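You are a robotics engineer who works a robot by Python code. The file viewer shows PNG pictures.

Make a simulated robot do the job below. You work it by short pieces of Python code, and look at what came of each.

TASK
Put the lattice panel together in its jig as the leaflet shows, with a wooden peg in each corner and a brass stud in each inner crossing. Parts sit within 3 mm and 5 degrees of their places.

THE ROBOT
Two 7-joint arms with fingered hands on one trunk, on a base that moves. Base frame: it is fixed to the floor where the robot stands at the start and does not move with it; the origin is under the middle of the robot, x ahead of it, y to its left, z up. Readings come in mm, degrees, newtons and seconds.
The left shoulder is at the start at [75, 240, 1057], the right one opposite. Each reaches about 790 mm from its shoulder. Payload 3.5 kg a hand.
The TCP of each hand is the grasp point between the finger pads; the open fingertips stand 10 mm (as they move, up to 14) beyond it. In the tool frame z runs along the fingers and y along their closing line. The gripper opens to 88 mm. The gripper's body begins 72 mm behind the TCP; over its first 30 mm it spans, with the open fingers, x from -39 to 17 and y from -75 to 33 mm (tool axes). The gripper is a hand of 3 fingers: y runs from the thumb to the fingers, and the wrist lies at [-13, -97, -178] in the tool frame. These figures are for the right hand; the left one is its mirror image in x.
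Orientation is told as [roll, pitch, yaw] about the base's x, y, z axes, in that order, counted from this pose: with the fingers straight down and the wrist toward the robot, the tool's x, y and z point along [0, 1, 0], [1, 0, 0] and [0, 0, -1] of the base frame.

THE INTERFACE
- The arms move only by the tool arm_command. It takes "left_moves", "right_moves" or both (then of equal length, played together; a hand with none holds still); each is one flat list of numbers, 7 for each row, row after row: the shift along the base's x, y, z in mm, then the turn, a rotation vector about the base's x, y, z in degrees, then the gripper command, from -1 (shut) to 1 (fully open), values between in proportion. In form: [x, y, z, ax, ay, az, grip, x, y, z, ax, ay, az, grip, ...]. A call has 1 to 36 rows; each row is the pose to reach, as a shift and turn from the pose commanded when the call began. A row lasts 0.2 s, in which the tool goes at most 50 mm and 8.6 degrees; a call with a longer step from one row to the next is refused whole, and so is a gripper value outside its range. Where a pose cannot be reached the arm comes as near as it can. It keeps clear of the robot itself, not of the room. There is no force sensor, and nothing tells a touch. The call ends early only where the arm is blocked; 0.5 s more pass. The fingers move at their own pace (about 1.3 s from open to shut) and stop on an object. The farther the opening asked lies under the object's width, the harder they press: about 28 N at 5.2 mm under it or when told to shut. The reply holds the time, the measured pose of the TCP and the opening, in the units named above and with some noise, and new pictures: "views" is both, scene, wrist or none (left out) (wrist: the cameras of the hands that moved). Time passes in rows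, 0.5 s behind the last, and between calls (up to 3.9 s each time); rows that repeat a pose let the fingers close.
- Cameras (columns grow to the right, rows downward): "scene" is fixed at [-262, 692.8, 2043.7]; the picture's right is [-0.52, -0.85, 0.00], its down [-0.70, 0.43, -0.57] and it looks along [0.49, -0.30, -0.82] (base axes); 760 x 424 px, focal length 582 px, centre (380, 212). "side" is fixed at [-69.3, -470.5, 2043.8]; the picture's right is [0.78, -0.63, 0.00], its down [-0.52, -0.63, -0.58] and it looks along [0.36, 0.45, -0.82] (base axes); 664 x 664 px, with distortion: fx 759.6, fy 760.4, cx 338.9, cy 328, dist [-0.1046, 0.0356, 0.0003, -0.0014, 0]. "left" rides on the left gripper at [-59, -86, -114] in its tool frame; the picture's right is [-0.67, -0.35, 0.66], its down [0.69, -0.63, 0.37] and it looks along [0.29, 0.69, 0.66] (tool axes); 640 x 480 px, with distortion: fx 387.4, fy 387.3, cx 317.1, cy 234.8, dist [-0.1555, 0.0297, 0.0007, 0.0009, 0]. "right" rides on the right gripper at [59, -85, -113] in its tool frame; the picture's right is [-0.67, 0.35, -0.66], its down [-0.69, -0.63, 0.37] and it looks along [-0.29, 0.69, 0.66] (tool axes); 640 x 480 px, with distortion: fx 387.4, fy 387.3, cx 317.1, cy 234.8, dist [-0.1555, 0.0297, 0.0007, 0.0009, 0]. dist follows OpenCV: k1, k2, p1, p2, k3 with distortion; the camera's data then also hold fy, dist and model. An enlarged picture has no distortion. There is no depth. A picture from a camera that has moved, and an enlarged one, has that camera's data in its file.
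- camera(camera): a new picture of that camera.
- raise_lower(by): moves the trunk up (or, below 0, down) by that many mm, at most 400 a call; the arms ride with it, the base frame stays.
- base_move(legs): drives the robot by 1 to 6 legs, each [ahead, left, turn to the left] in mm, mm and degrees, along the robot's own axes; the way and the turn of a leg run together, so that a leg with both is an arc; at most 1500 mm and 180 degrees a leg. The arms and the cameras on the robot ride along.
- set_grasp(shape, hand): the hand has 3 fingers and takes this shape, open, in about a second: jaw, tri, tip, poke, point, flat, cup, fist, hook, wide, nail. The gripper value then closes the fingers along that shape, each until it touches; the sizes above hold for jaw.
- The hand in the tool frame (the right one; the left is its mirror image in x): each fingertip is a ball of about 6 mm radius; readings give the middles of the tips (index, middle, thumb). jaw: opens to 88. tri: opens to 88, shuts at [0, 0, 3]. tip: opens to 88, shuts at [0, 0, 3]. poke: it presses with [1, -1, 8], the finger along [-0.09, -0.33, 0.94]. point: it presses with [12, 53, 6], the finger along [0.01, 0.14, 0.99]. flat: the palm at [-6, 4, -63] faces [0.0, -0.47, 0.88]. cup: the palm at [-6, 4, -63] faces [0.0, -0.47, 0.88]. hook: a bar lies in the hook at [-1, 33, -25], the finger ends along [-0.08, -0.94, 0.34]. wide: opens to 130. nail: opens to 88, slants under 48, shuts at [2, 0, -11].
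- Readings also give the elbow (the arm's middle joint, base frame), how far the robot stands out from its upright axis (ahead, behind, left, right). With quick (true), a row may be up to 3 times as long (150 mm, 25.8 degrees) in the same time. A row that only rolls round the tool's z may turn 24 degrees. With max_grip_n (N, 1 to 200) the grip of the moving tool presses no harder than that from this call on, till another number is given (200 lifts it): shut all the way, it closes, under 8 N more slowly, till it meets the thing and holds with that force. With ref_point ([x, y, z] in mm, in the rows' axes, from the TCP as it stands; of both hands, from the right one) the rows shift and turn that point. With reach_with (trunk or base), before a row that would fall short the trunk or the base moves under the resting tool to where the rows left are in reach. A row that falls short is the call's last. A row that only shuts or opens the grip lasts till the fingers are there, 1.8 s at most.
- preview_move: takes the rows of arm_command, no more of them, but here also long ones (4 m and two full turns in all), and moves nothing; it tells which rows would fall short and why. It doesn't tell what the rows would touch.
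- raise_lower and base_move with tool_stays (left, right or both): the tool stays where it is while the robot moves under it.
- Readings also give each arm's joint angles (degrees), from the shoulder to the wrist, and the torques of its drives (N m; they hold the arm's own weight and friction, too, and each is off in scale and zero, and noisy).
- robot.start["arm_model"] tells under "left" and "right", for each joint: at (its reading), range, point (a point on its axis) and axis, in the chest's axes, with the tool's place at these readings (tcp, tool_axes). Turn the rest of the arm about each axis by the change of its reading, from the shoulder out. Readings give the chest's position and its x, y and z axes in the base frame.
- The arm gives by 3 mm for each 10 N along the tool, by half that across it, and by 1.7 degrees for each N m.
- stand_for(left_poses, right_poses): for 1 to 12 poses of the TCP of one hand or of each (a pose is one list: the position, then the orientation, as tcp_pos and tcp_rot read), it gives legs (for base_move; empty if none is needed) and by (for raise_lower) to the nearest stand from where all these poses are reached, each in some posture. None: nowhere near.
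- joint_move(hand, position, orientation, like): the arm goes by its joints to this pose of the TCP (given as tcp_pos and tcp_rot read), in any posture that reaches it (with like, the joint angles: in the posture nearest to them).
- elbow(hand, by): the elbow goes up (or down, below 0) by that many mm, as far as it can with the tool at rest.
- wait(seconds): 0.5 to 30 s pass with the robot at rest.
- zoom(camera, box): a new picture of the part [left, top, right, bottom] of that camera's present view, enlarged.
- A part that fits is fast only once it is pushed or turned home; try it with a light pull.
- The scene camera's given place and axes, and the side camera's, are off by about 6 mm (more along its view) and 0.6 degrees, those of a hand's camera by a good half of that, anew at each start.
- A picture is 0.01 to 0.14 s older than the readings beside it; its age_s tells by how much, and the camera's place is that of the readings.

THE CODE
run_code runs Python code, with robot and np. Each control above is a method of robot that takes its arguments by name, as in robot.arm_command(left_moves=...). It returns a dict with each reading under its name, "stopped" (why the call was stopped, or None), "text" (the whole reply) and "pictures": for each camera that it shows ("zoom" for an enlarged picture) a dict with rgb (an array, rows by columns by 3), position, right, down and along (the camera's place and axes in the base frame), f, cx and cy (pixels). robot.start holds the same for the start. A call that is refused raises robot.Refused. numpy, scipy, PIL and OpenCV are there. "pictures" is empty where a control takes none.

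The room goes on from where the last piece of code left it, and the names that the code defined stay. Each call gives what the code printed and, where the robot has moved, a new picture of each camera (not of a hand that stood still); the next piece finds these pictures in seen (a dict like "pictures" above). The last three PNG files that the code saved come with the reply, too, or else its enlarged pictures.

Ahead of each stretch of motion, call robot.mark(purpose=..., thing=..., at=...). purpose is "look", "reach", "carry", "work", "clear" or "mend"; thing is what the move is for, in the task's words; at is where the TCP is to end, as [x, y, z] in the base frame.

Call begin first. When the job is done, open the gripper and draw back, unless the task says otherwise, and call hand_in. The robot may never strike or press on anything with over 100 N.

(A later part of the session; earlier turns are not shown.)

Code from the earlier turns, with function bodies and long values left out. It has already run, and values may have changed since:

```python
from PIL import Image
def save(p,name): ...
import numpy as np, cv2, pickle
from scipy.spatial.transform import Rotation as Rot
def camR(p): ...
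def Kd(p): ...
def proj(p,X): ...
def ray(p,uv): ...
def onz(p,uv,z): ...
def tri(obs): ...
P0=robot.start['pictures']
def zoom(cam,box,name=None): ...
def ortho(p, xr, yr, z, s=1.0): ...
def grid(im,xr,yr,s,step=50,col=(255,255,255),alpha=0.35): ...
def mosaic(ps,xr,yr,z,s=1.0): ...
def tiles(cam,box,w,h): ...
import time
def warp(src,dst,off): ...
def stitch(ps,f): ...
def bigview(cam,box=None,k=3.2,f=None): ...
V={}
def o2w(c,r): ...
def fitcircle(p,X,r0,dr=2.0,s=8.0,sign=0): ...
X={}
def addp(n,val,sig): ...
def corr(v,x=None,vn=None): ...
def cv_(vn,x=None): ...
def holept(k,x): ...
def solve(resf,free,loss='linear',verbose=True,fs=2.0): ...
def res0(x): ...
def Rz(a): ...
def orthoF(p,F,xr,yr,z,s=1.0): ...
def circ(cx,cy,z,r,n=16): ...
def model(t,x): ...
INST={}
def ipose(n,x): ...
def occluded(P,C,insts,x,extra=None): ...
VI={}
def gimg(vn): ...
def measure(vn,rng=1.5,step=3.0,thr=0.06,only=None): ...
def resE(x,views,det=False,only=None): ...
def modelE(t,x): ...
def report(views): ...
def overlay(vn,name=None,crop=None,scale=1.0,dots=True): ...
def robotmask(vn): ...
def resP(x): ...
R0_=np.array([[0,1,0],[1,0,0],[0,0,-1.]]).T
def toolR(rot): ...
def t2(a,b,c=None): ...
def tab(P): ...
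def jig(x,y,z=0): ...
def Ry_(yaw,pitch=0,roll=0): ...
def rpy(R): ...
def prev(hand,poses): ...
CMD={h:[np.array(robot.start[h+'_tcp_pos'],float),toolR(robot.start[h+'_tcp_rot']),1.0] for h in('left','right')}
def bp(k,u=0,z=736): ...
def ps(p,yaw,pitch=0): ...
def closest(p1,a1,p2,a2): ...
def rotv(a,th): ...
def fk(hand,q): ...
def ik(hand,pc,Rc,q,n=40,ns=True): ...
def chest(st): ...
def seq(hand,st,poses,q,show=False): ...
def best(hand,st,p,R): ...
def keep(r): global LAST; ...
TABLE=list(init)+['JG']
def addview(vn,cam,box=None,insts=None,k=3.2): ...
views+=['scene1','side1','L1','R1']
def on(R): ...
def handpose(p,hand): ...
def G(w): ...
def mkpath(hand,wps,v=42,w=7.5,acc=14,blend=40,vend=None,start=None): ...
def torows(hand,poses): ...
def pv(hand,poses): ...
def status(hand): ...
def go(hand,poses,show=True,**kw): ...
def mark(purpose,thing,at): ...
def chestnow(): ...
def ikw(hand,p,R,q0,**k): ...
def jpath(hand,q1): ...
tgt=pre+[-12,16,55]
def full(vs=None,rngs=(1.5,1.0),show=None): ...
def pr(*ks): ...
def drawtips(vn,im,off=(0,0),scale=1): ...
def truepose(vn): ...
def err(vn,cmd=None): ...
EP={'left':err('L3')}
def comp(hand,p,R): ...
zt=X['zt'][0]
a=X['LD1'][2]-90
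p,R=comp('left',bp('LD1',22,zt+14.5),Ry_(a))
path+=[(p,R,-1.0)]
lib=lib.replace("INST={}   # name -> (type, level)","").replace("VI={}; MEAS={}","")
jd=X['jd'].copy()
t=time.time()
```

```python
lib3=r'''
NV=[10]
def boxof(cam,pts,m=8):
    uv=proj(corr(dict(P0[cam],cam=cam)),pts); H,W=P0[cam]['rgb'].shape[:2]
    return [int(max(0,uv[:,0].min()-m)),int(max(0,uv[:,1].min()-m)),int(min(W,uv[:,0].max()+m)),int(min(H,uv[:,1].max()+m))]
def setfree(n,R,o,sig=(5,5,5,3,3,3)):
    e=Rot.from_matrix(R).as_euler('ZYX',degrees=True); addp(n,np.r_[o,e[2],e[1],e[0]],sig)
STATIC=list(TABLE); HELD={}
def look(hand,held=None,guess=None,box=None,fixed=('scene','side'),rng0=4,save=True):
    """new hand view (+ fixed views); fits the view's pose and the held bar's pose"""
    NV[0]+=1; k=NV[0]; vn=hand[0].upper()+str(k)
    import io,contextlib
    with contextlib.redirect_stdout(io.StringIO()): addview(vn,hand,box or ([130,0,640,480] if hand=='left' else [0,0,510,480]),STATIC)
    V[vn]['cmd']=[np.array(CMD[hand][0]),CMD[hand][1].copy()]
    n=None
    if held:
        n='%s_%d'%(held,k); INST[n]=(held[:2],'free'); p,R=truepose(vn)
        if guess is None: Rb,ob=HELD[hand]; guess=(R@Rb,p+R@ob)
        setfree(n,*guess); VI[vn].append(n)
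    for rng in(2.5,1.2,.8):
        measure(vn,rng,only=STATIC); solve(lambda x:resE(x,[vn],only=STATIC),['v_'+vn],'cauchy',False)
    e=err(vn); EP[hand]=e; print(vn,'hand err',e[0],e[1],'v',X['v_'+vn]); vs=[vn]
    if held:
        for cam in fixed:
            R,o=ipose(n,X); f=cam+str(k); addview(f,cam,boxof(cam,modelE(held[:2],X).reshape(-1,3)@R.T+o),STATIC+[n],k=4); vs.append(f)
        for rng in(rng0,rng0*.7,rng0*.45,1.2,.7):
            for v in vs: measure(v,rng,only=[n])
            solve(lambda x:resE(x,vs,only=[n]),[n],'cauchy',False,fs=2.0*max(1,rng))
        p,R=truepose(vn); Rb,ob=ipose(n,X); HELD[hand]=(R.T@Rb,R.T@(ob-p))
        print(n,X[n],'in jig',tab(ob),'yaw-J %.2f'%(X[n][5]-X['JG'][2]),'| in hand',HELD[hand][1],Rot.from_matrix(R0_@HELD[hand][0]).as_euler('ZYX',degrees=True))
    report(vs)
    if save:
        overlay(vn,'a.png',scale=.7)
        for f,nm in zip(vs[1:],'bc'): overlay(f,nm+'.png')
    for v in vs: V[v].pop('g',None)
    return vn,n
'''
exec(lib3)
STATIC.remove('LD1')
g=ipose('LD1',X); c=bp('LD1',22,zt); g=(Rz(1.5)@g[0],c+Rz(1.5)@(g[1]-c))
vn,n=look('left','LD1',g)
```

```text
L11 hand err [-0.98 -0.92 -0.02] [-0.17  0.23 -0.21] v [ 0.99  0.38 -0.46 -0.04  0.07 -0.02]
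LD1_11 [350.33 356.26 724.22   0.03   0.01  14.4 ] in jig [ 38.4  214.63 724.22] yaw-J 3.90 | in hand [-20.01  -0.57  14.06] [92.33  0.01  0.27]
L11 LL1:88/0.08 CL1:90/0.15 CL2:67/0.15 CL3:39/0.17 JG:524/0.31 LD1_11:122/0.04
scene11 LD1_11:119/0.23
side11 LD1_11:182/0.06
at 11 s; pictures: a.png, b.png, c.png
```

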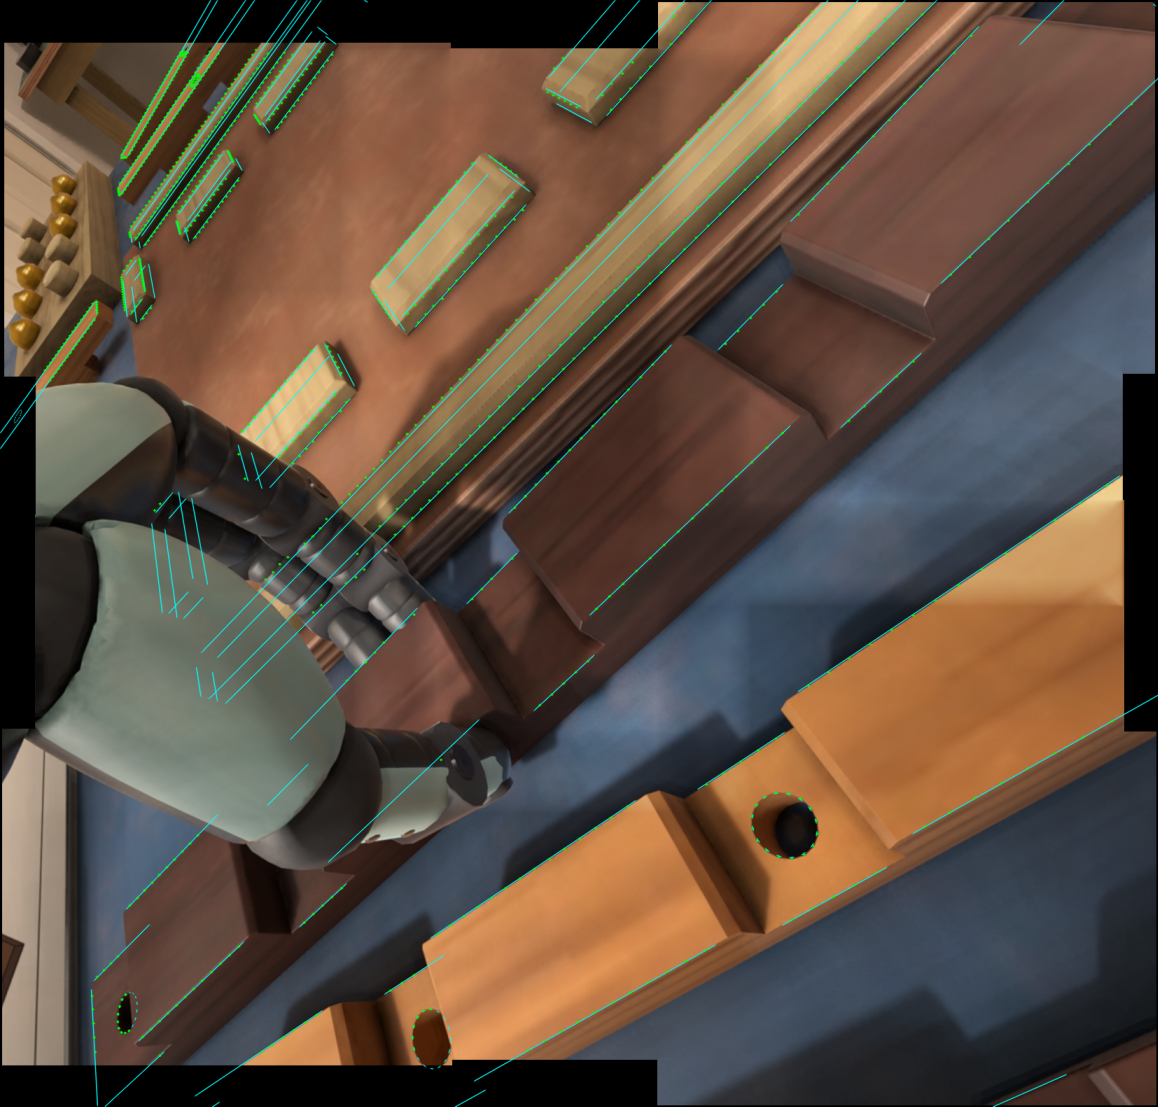

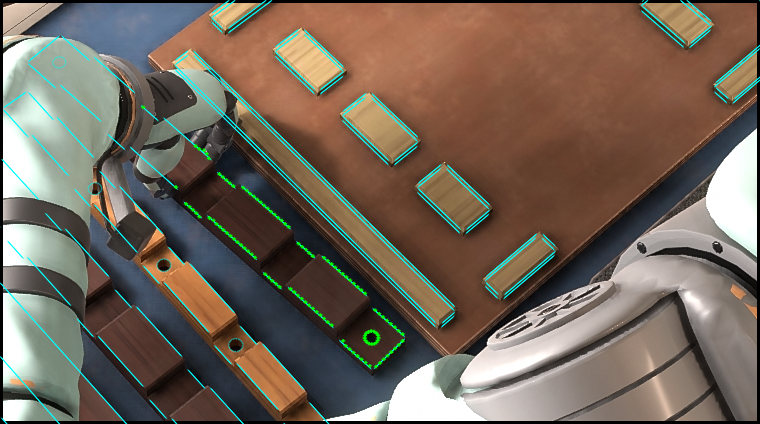

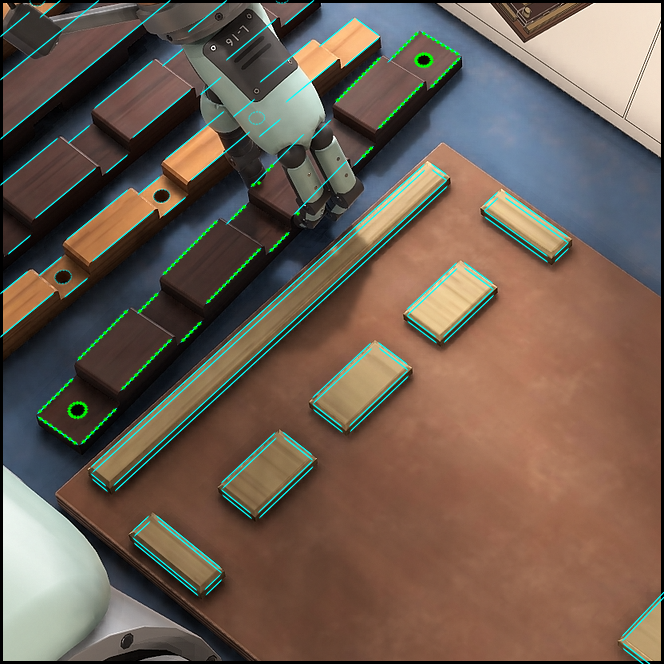

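```python
lib3=lib3.replace("        p,R=truepose(vn); Rb,ob=ipose(n,X); HELD","        solve(lambda x:resE(x,vs),[n,'v_'+vn],'cauchy',False); e=err(vn); EP[hand]=e; print(' joint: hand err',e[0],e[1])\n        p,R=truepose(vn); Rb,ob=ipose(n,X); HELD").replace("NV=[10]","").replace("STATIC=list(TABLE); HELD={}","")
exec(lib3)
def floor(): return X['zt'][0]+X['hj'][0]
def handfor(hand,Rb,ob):
    Rh,oh=HELD[hand]; R=Rb@Rh.T; return ob-R@oh,R
def slot(hand,xj,yj,dyaw,dz): return comp(hand,*handfor(hand,Rz(X['JG'][2]+dyaw),jig(xj,yj,floor()+dz)))
p0,Rr,_=CMD['left']
p1,R1=slot('left',105,0,90,21)
zc=p0[2]+52
path=mkpath('left',[(np.r_[p0[:2],zc],Rr,-1,25),(np.r_[p1[:2],zc],R1,-1,25),(p1,R1,-1)],v=36,w=6.5,acc=8)
print(len(path),p1,pv('left',path))
def barclear(hand,path,t):
    B=model(t,X)[2]; lo=B[:,:3].min(0); hi=B[:,3:].max(0); C=np.array([[x,y,0] for x in(lo[0],hi[0]) for y in(lo[1],hi[1])])
    Rh,oh=HELD[hand]
    for p,R,g in path:
        W=(C@Rh.T+oh)@R.T+p; Wj=np.array([tab(w) for w in W]); print(tab(p).round(),'x',Wj[:,0].min().round(),Wj[:,0].max().round(),'y',Wj[:,1].min().round(),Wj[:,1].max().round(),'z',Wj[:,2].min().round())
barclear('left',path,'LD')
```

```text
19 [453.58 178.16 771.99] every row is in reach
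[ 60. 215. 744.] x -116.0 195.0 y 189.0 241.0 z 729.0
[ 60. 215. 758.] x -116.0 195.0 y 189.0 241.0 z 743.0
[ 60. 214. 779.] x -116.0 195.0 y 187.0 241.0 z 764.0
[ 63. 203. 790.] x -112.0 198.0 y 161.0 242.0 z 775.0
[ 66. 189. 790.] x -106.0 200.0 y 128.0 241.0 z 775.0
[ 70. 174. 790.] x -98.0 200.0 y 95.0 240.0 z 775.0
[ 73. 160. 790.] x -88.0 198.0 y 64.0 239.0 z 775.0
[ 77. 145. 790.] x -75.0 195.0 y 34.0 236.0 z 775.0
[ 80. 131. 790.] x -61.0 190.0 y 5.0 232.0 z 775.0
[ 84. 116. 790.] x -45.0 184.0 y -23.0 227.0 z 775.0
[ 87. 102. 790.] x -28.0 177.0 y -48.0 221.0 z 775.0
[ 91.  87. 790.] x -8.0 169.0 y -72.0 213.0 z 775.0
[ 95.  73. 790.] x 12.0 160.0 y -94.0 203.0 z 776.0
[ 98.  58. 790.] x 33.0 149.0 y -113.0 192.0 z 776.0
[102.  44. 790.] x 55.0 139.0 y -130.0 180.0 z 776.0
[105.  33. 790.] x 73.0 130.0 y -143.0 168.0 z 776.0
[107.  24. 788.] x 86.0 124.0 y -151.0 160.0 z 773.0
[107.  21. 777.] x 91.0 122.0 y -154.0 156.0 z 762.0
[107.  21. 772.] x 91.0 122.0 y -154.0 156.0 z 757.0
at 11 s; pictures: scene, side
```

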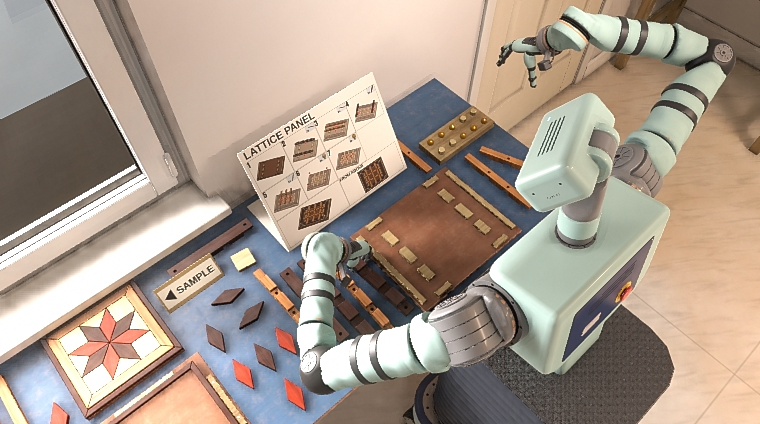

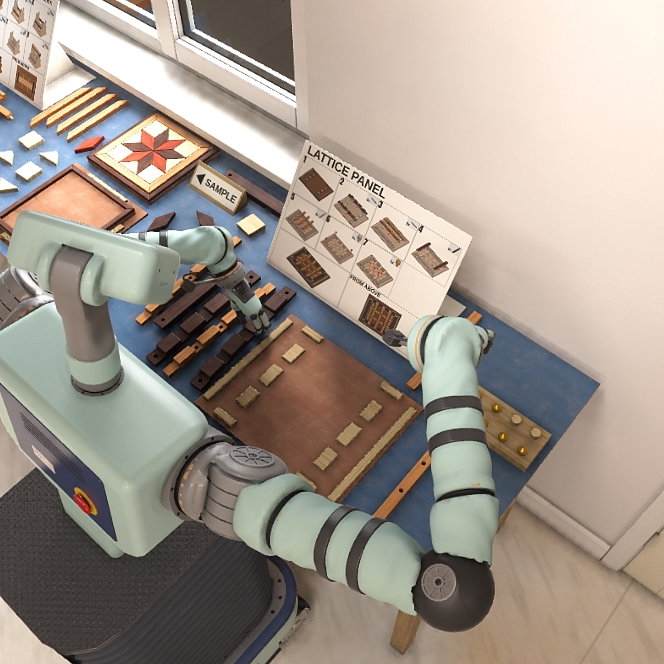

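```python
p1,R1=slot('left',105,0,90,26)
path=mkpath('left',[(np.r_[p0[:2],zc],Rr,-1,25),(np.r_[p1[:2],zc],R1,-1,25),(p1,R1,-1)],v=36,w=6.5,acc=8)
mark('carry','first dark long rail',slot('left',105,0,90,0)[0])
go('left',path)
vn,n=look('left','LD1',rng0=5)
```

```text
NOTE ["left joints allow a turn about the tool's z of: [150.0, -40.0]"]
t 15.5 left stopped None | cmd [453.58 178.16 776.99] [ 0.15 -0.53  8.38] 
 cam-tcp - cmd [-0.   -1.65 -0.18] [ 0.25  0.12 -0.04] | read - cmd [-0.58 -2.06 -0.89] [0.14 0.05 0.02]
 width 0.3 tips [[-4.8, -3.8, -0.1], [9.1, -4.4, -2.1], [1.0, 13.7, -3.7]] q [48.4, 9.0, -49.7, 92.8, 37.4, -108.3, 95.2] elbow [184.8, 401.7, 897.0] chest [-19.4, 126.0, 1125.9]
L12 hand err [-0.31 -0.81 -0.05] [ 0.07  0.04 -0.03] v [-0.9   0.94  0.    0.1   0.08 -0.16]
 joint: hand err [-0.28 -0.83 -0.05] [ 0.07  0.05 -0.03]
LD1_12 [461.59 156.94 758.69  -7.55   0.04 100.69] in jig [111.45  -1.63 758.69] yaw-J 90.19 | in hand [-21.45   5.07  18.21] [92.34  0.25 -7.05]
L12 LL1:18/0.05 CL3:102/0.03 JG:29/0.12 LD1_12:42/0.21
scene12 LD1_12:82/0.86
side12 LD1_12:84/0.52
at 15 s; pictures: scene, left, side, a.png, b.png, c.png
```

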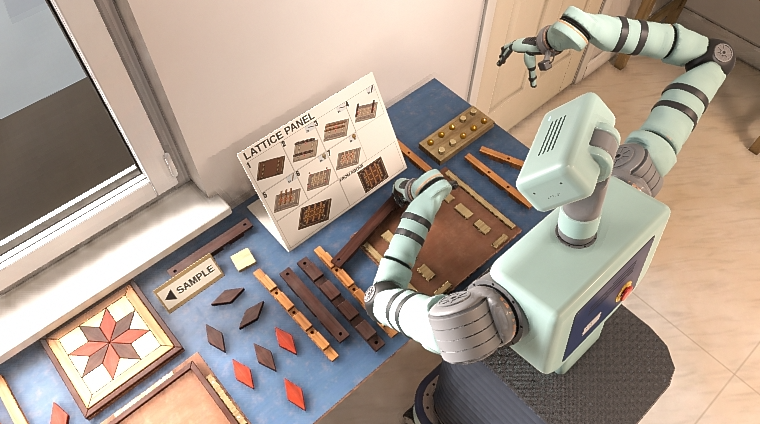

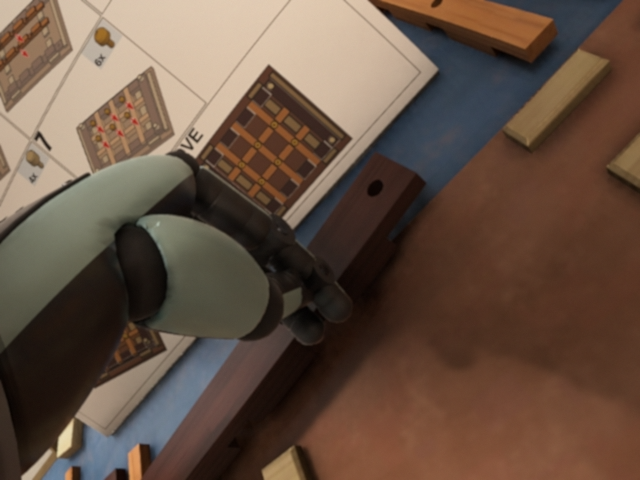

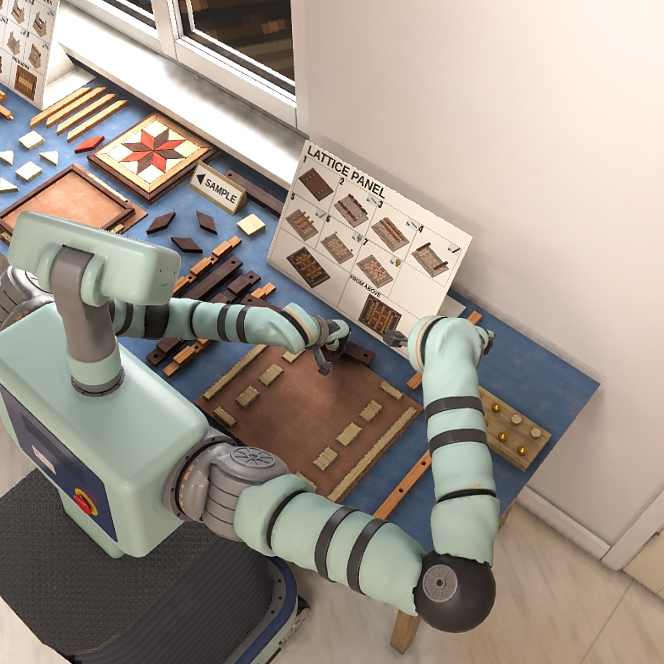

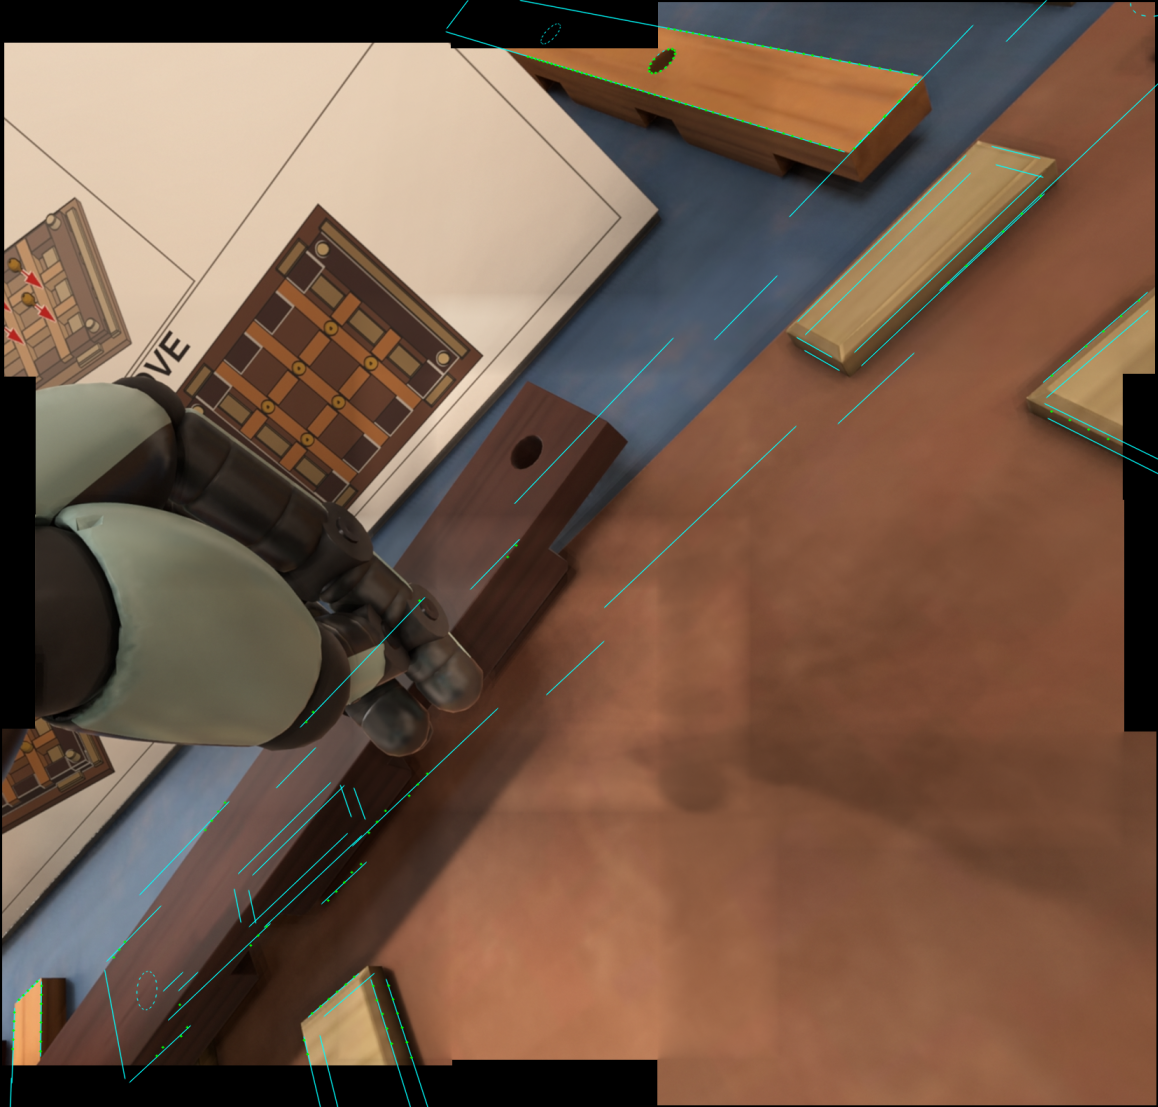

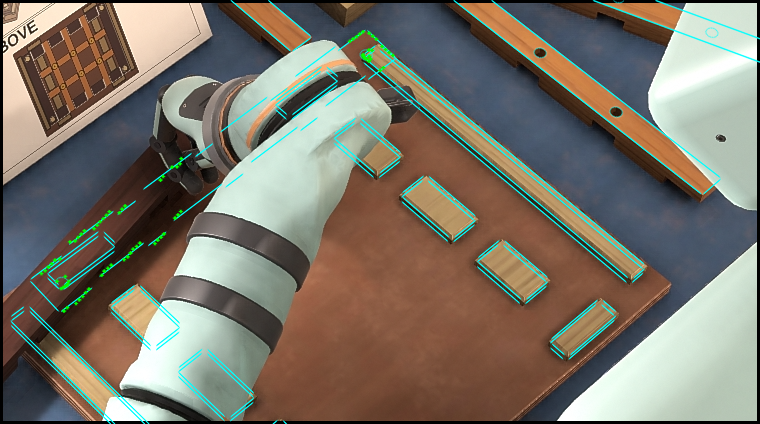

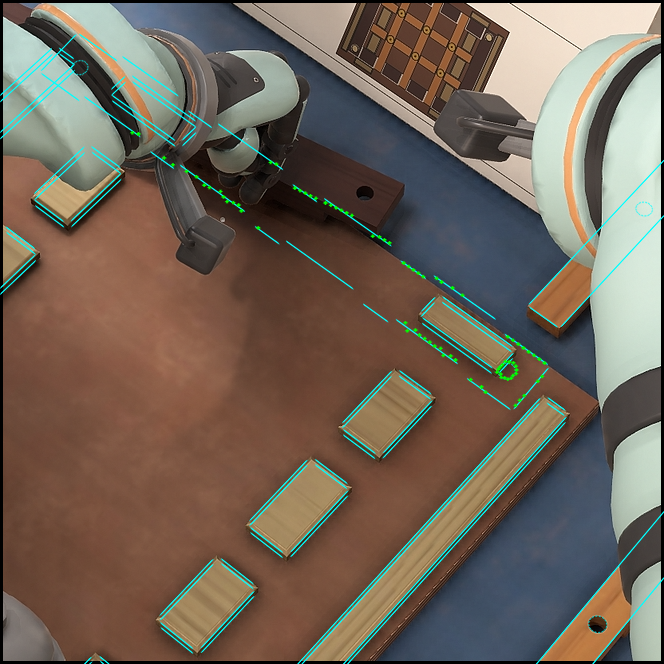

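```python
addview('scene13','scene',[240,130,520,350],STATIC,k=5); addview('side13','side',[140,230,440,420],STATIC,k=5)
overlay('scene13','a.png',scale=.9); overlay('side13','b.png',scale=.9)
c=cv_('L12'); sdc=cv_('side12')
print(tri([(c,np.array([526,452])/.7),(sdc,(365,193))]))
```

```text
(array([501.24, 143.53, 764.62]), [0.1, 0.1])
at 15 s; pictures: a.png, b.png
```

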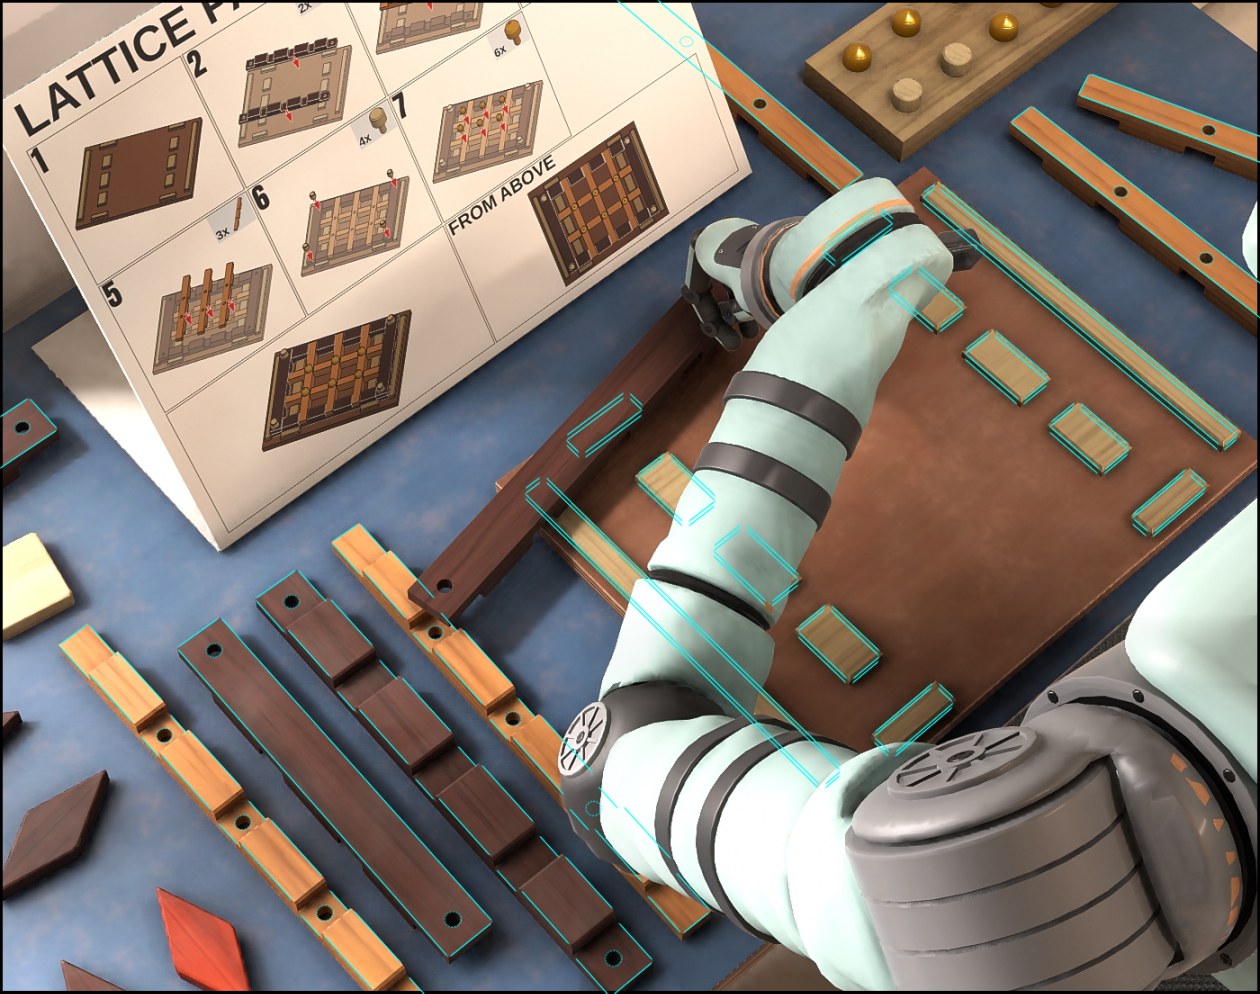

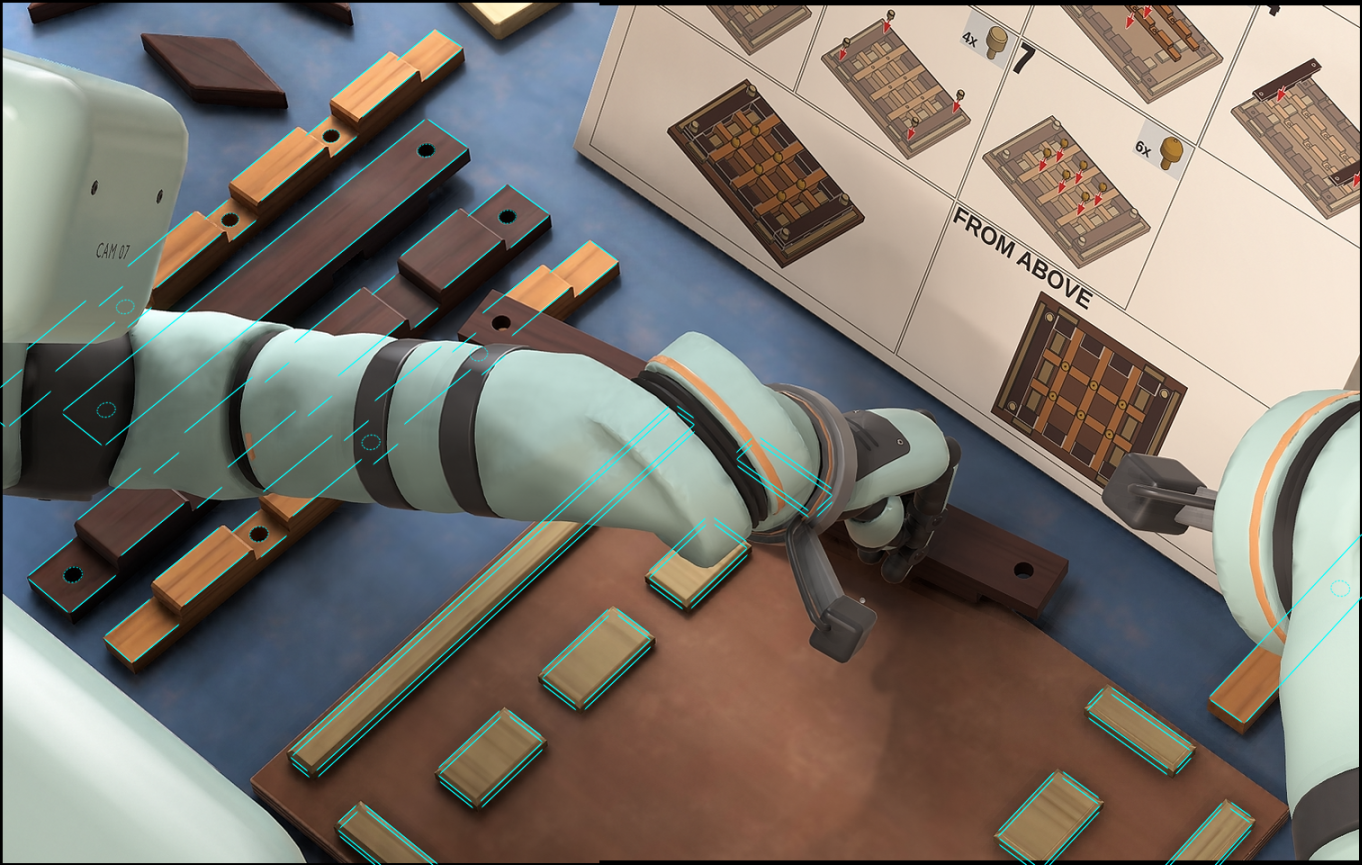

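```python
lib=lib.replace("    if t in('LD','LL'):\n        w=(wd if t=='LD' else wl)/2;","    und=t=='LU'\n    if und: t='LD'\n    if t in('LD','LL'):\n        w=(wd if t=='LD' else wl)/2;")
lib=lib.replace("        for u in((-2*s,2*s) if t=='LD' else(-s,0,s)): cir(u,0,T/2,rh)\n","""        for u in((-2*s,2*s) if t=='LD' else(-s,0,s)): cir(u,0,T/2,rh)
        if und:
            for sg in(-1,1): seg([-L+1.5,sg*w,0],[L-1.5,sg*w,0]); seg([sg*L,-w+1.5,0],[sg*L,w-1.5,0]); cir(sg*2*s,0,0,rh)
""")
exec(lib)
A=np.array([501.24,143.53,764.6]); B=tri([(cv_('scene13'),np.array([444,585])/.9),(cv_('side13'),np.array([501,322])/.9)]); print(B,np.linalg.norm(B[0]-A)); B=B[0]
INST['LU1']=('LU','free'); setfree('LU1',Rz(np.degrees(np.arctan2(*(B-A)[1::-1])))@np.diag([1,-1,-1]),(A+B)/2)
vs=['scene13','side13','L12']
for v in vs: VI[v]=STATIC+['LU1']
for rng in(2,1,.7):
    for v in vs: measure(v,rng)
    solve(lambda x:resE(x,vs),['LU1','v_L12'],'cauchy',False)
print(X['LU1'],tab(X['LU1'][:3]),err('L12')); report(vs)
STATIC.append('LU1')
a=X['LD2'][2]-90; p0,Rr,_=CMD['left']; zt=X['zt'][0]
EP['left']=err('L3',[np.array([371.24,360.27,768]),Ry_(-77.53)]); print(EP)
pre,Rp=comp('left',bp('LD2',21,zt+42),Ry_(a))
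path=mkpath('left',[(p0+[-5,0,40],Rr,G(42),25),(pre+[0,0,48],Rp,G(42),35),(pre,Rp,G(42))])
path=[(p,R,G(42)) for p,R,g in path]
print(len(path),pv('left',path)); print([tab(p).round() for p,R,g in path])
```

```text
(array([399.78, 404.21, 765.33]), [0.2, 0.2]) 279.72684132060044
[ 450.41  273.86  764.29 -179.8    -0.07  111.32] [121.77 115.37 764.29] (array([-0.63, -0.99, -0.2 ]), array([ 0.12, -0.06,  0.01]))
scene13 LD2:205/0.06 CD1:204/0.06 LL1:149/0.04 LL2:198/0.04 CD2:36/0.10 CL1:157/0.04 CL2:93/0.03 CL3:103/0.03 JG:528/0.24 LU1:263/0.15
side13 LD2:140/0.07 CD1:126/0.08 LL1:107/0.08 LL2:139/0.10 CL3:21/0.03 JG:378/0.26 LU1:153/0.14
L12 LL1:19/0.12 CL3:102/0.02 JG:77/0.26 LU1:181/0.09
{'left': (array([ 0.15, -1.3 ,  0.31]), array([0.08, 0.31, 0.17]))}
17 every row is in reach
[array([106.,  21., 785.]), array([104.,  23., 805.]), array([ 98.,  41., 817.]), array([ 93.,  65., 817.]), array([ 88.,  89., 816.]), array([ 84., 112., 816.]), array([ 79., 136., 816.]), array([ 74., 159., 816.]), array([ 69., 183., 815.]), array([ 64., 207., 815.]), array([ 59., 230., 815.]), array([ 54., 254., 815.]), array([ 49., 277., 814.]), array([ 44., 301., 814.]), array([ 41., 316., 793.]), array([ 40., 317., 773.]), array([ 40., 317., 766.])]
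at 15 s; pictures: scene, side
```

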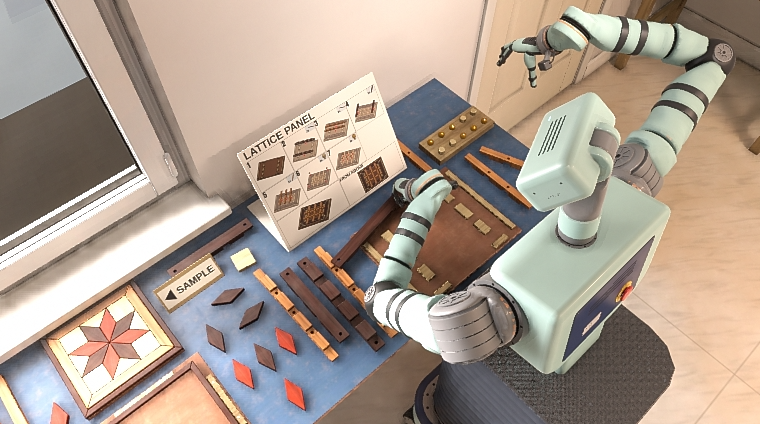

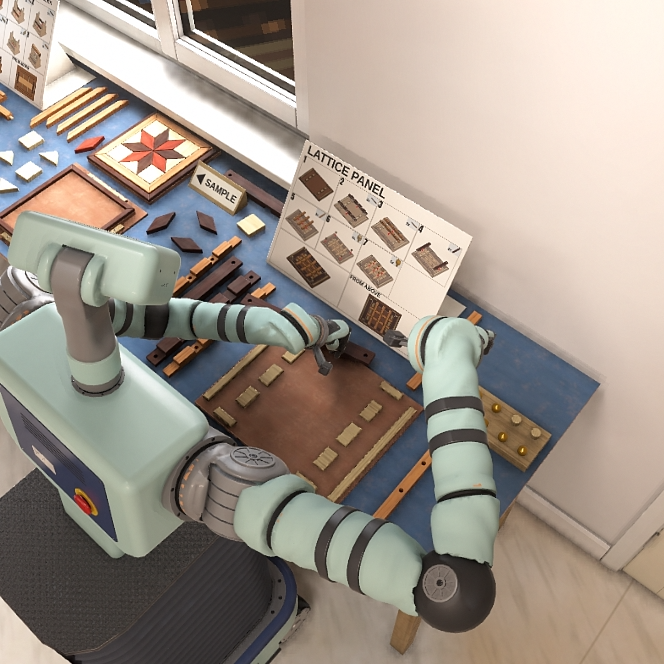

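```python
mark('reach','second dark long rail',bp('LD2',21,zt+15))
go('left',path,max_grip_n=7)
vn,_=look('left',save=False)
Image.fromarray(drawtips(vn,overlay(vn,dots=False))[500:1500,100:1400]).save('a.png')
z2=zoom('side',[185,240,275,330],'b.png')
```

```text
NOTE ["left joints allow a turn about the tool's z of: [200.0, -190.0]"]
t 19.2 left stopped None | cmd [333.59 457.72 766.04] [  0.3   -0.13 -80.48] 
 cam-tcp - cmd [ 0.69 -2.09  0.74] [-0.26  0.21  0.2 ] | read - cmd [0.41 1.08 0.86] [-0.2   0.17  0.28]
 width 15.7 tips [[-5.4, -0.5, -4.7], [9.2, 0.2, -6.7], [0.5, 8.0, -7.0]] q [32.3, 62.5, -34.8, 98.2, 120.4, -77.8, -46.4] elbow [57.7, 637.6, 991.9] chest [-18.6, 128.2, 1125.0]
L13 hand err [ 0.54 -1.24  0.57] [-0.22  0.17  0.18] v [ 0.66  0.62 -0.45  0.    0.01  0.04]
L13 LD2:162/0.03 CD1:84/0.03 LL1:161/0.04 LL2:5/0.03 CL1:122/0.22 CL2:108/0.19 CL3:46/0.20 JG:631/0.30 LU1:115/0.13
at 24 s; pictures: scene, left, side, a.png, b.png
```

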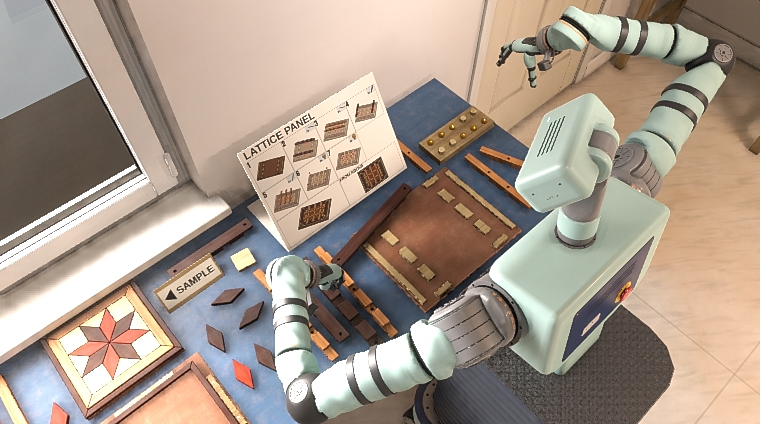

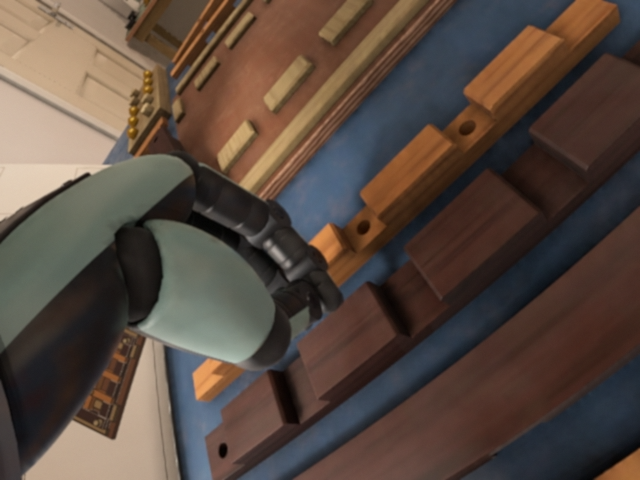

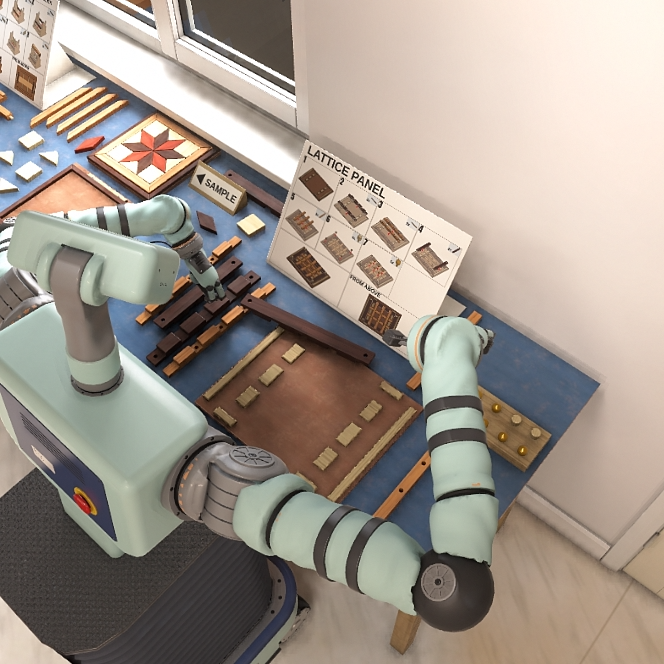

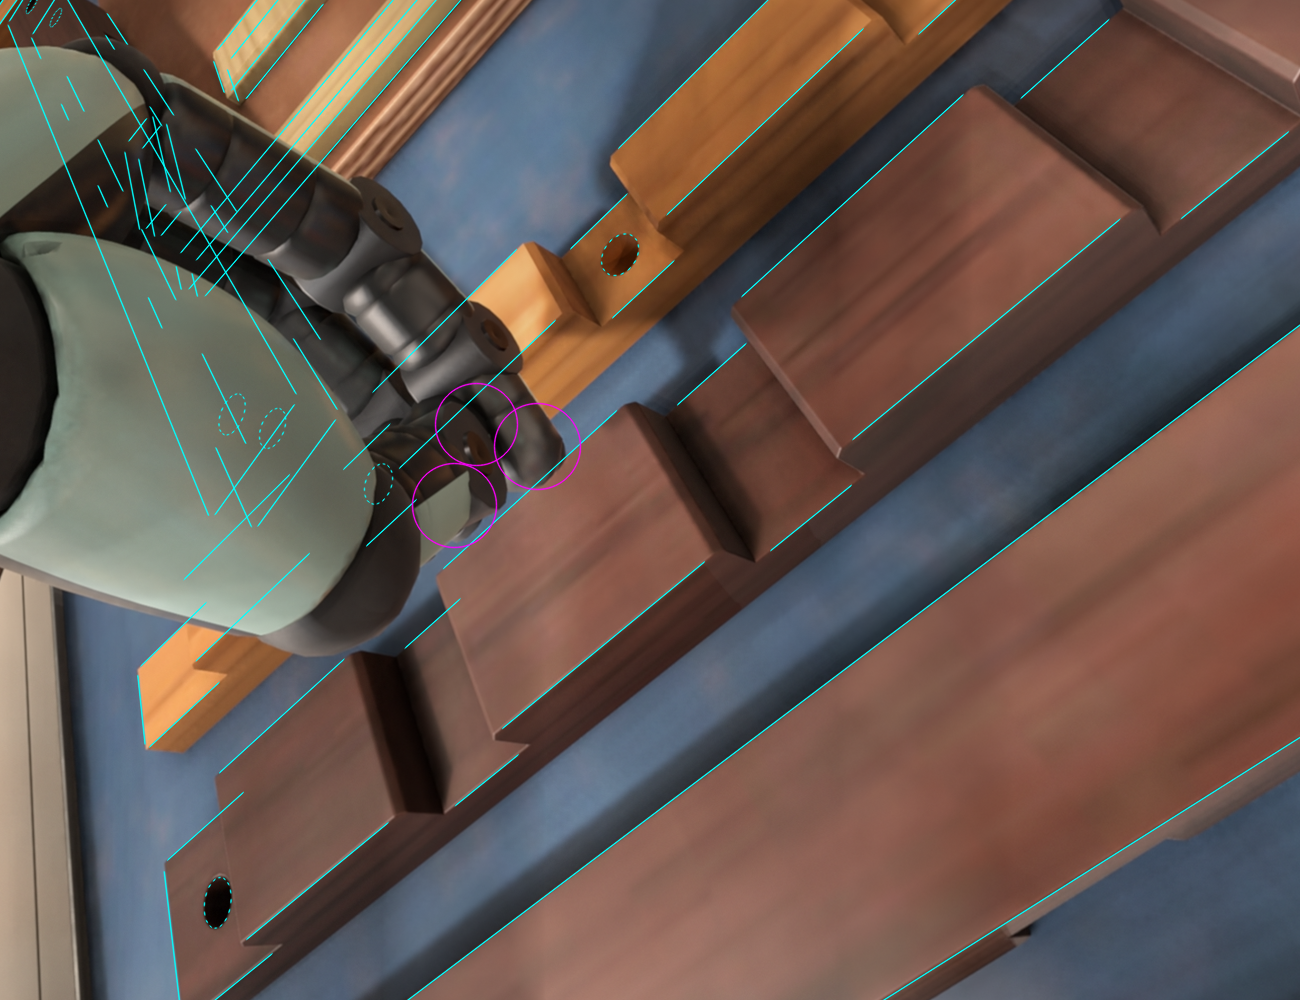

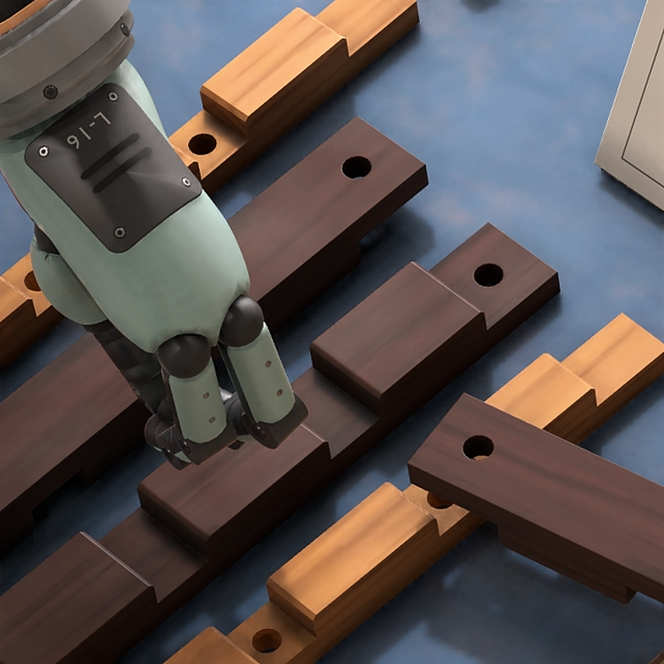

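```python
p0,Rr,_=CMD['left']
mark('mend','free the crossed fingers',p0)
go('left',[(p0,Rr,1.0)],max_grip_n=200)
z=zoom('left',[200,150,440,470],'a.png')
```

```text
NOTE ["left joints allow a turn about the tool's z of: [200.0, -190.0]"]
t 26.3 left stopped None | cmd [333.59 457.72 766.04] [  0.3   -0.13 -80.48] 
 cam-tcp - cmd [ 0.89 -2.1   1.04] [-0.23  0.18  0.23] | read - cmd [0.61 1.18 1.26] [-0.19  0.07  0.28]
 width 86.9 tips [[-5.1, 44.8, 4.2], [9.5, 49.6, 3.7], [0.2, -50.4, 1.4]] q [32.3, 62.6, -34.8, 98.3, 120.3, -77.7, -46.3] elbow [54.3, 636.7, 993.5] chest [-18.6, 128.2, 1125.0]
at 26 s; pictures: scene, left, side, a.png
```

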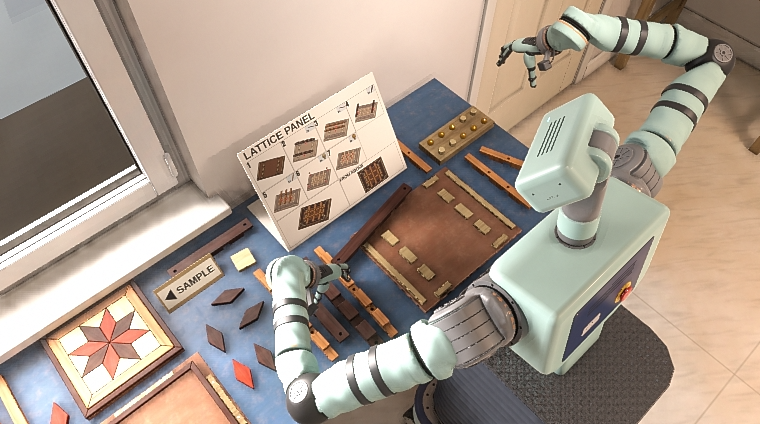

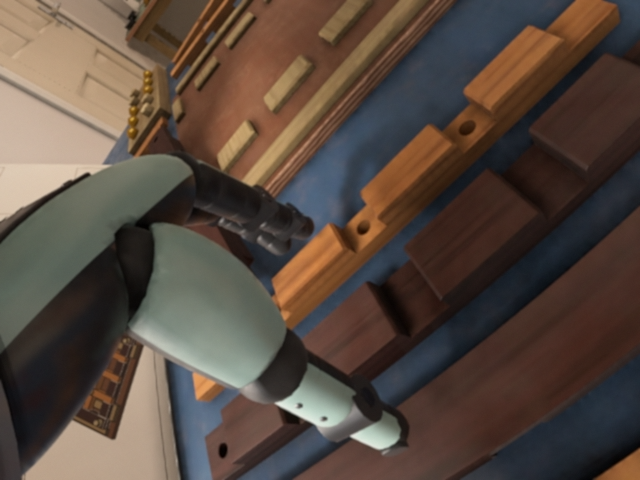

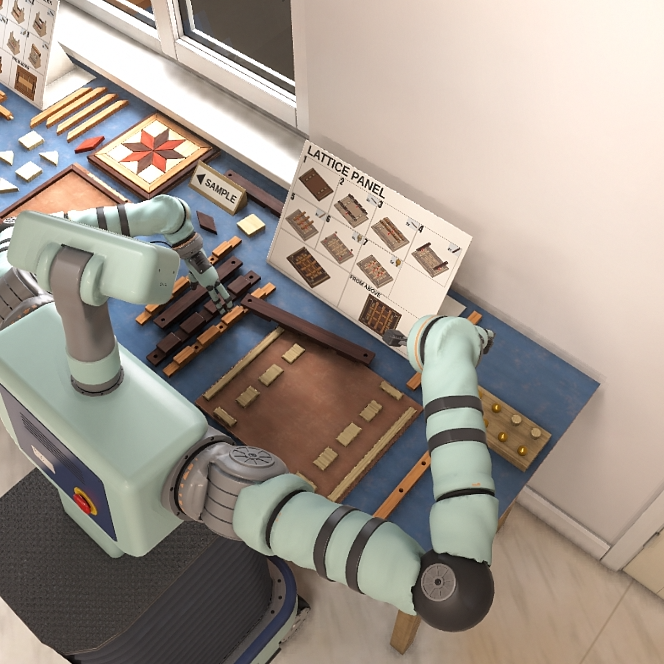

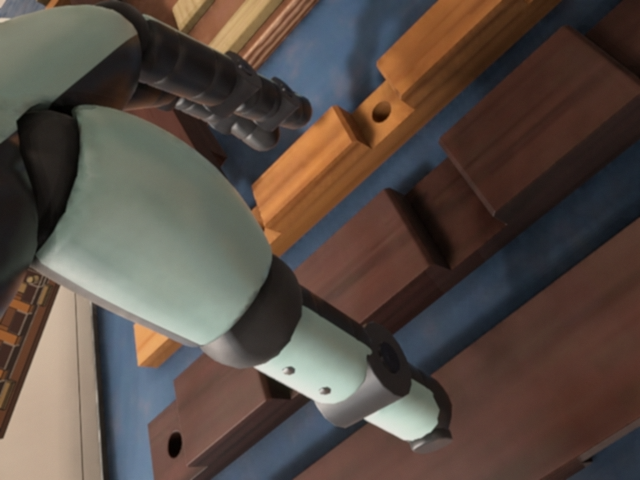

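```python
a=X['LD2'][2]-90
p,R=comp('left',bp('LD2',21,zt+34),Ry_(a))
mark('reach','second dark long rail',bp('LD2',21,zt+15))
p0,Rr,_=CMD['left']
path=[(p0+(p-p0)*t,R,G(42)) for t in(.1,.3,.55,.8,1)]
go('left',path,max_grip_n=7)
vn,_=look('left',save=False,box=[200,100,640,480])
Image.fromarray(drawtips(vn,overlay(vn,dots=False))[250:1150,0:1100]).save('a.png')
z2=zoom('side',[185,260,255,330],'b.png')
```

```text
NOTE ["left joints allow a turn about the tool's z of: [200.0, -180.0]"]
t 27.8 left stopped None | cmd [333.2  457.67 757.77] [  0.21   0.19 -80.48] 
 cam-tcp - cmd [-0.91 -1.41  1.08] [-0.02  0.09 -0.14] | read - cmd [ 0.3  -0.37  1.73] [-0.01  0.11 -0.22]
 width 44.5 tips [[-5.3, 29.3, 3.0], [8.6, 27.9, 3.5], [0.1, -28.2, 2.6]] q [32.1, 61.9, -35.4, 97.6, 119.3, -77.6, -46.9] elbow [53.7, 633.8, 986.5] chest [-18.7, 128.2, 1125.0]
L14 hand err [-0.89 -1.66  0.57] [-0.05  0.1  -0.08] v [ 0.32 -0.04  0.51 -0.02 -0.03 -0.06]
L14 LD2:114/0.03 CD1:85/0.03 LL1:99/0.04 LL2:4/0.05 JG:127/0.28 LU1:16/0.35
at 28 s; pictures: scene, left, side, a.png, b.png
```

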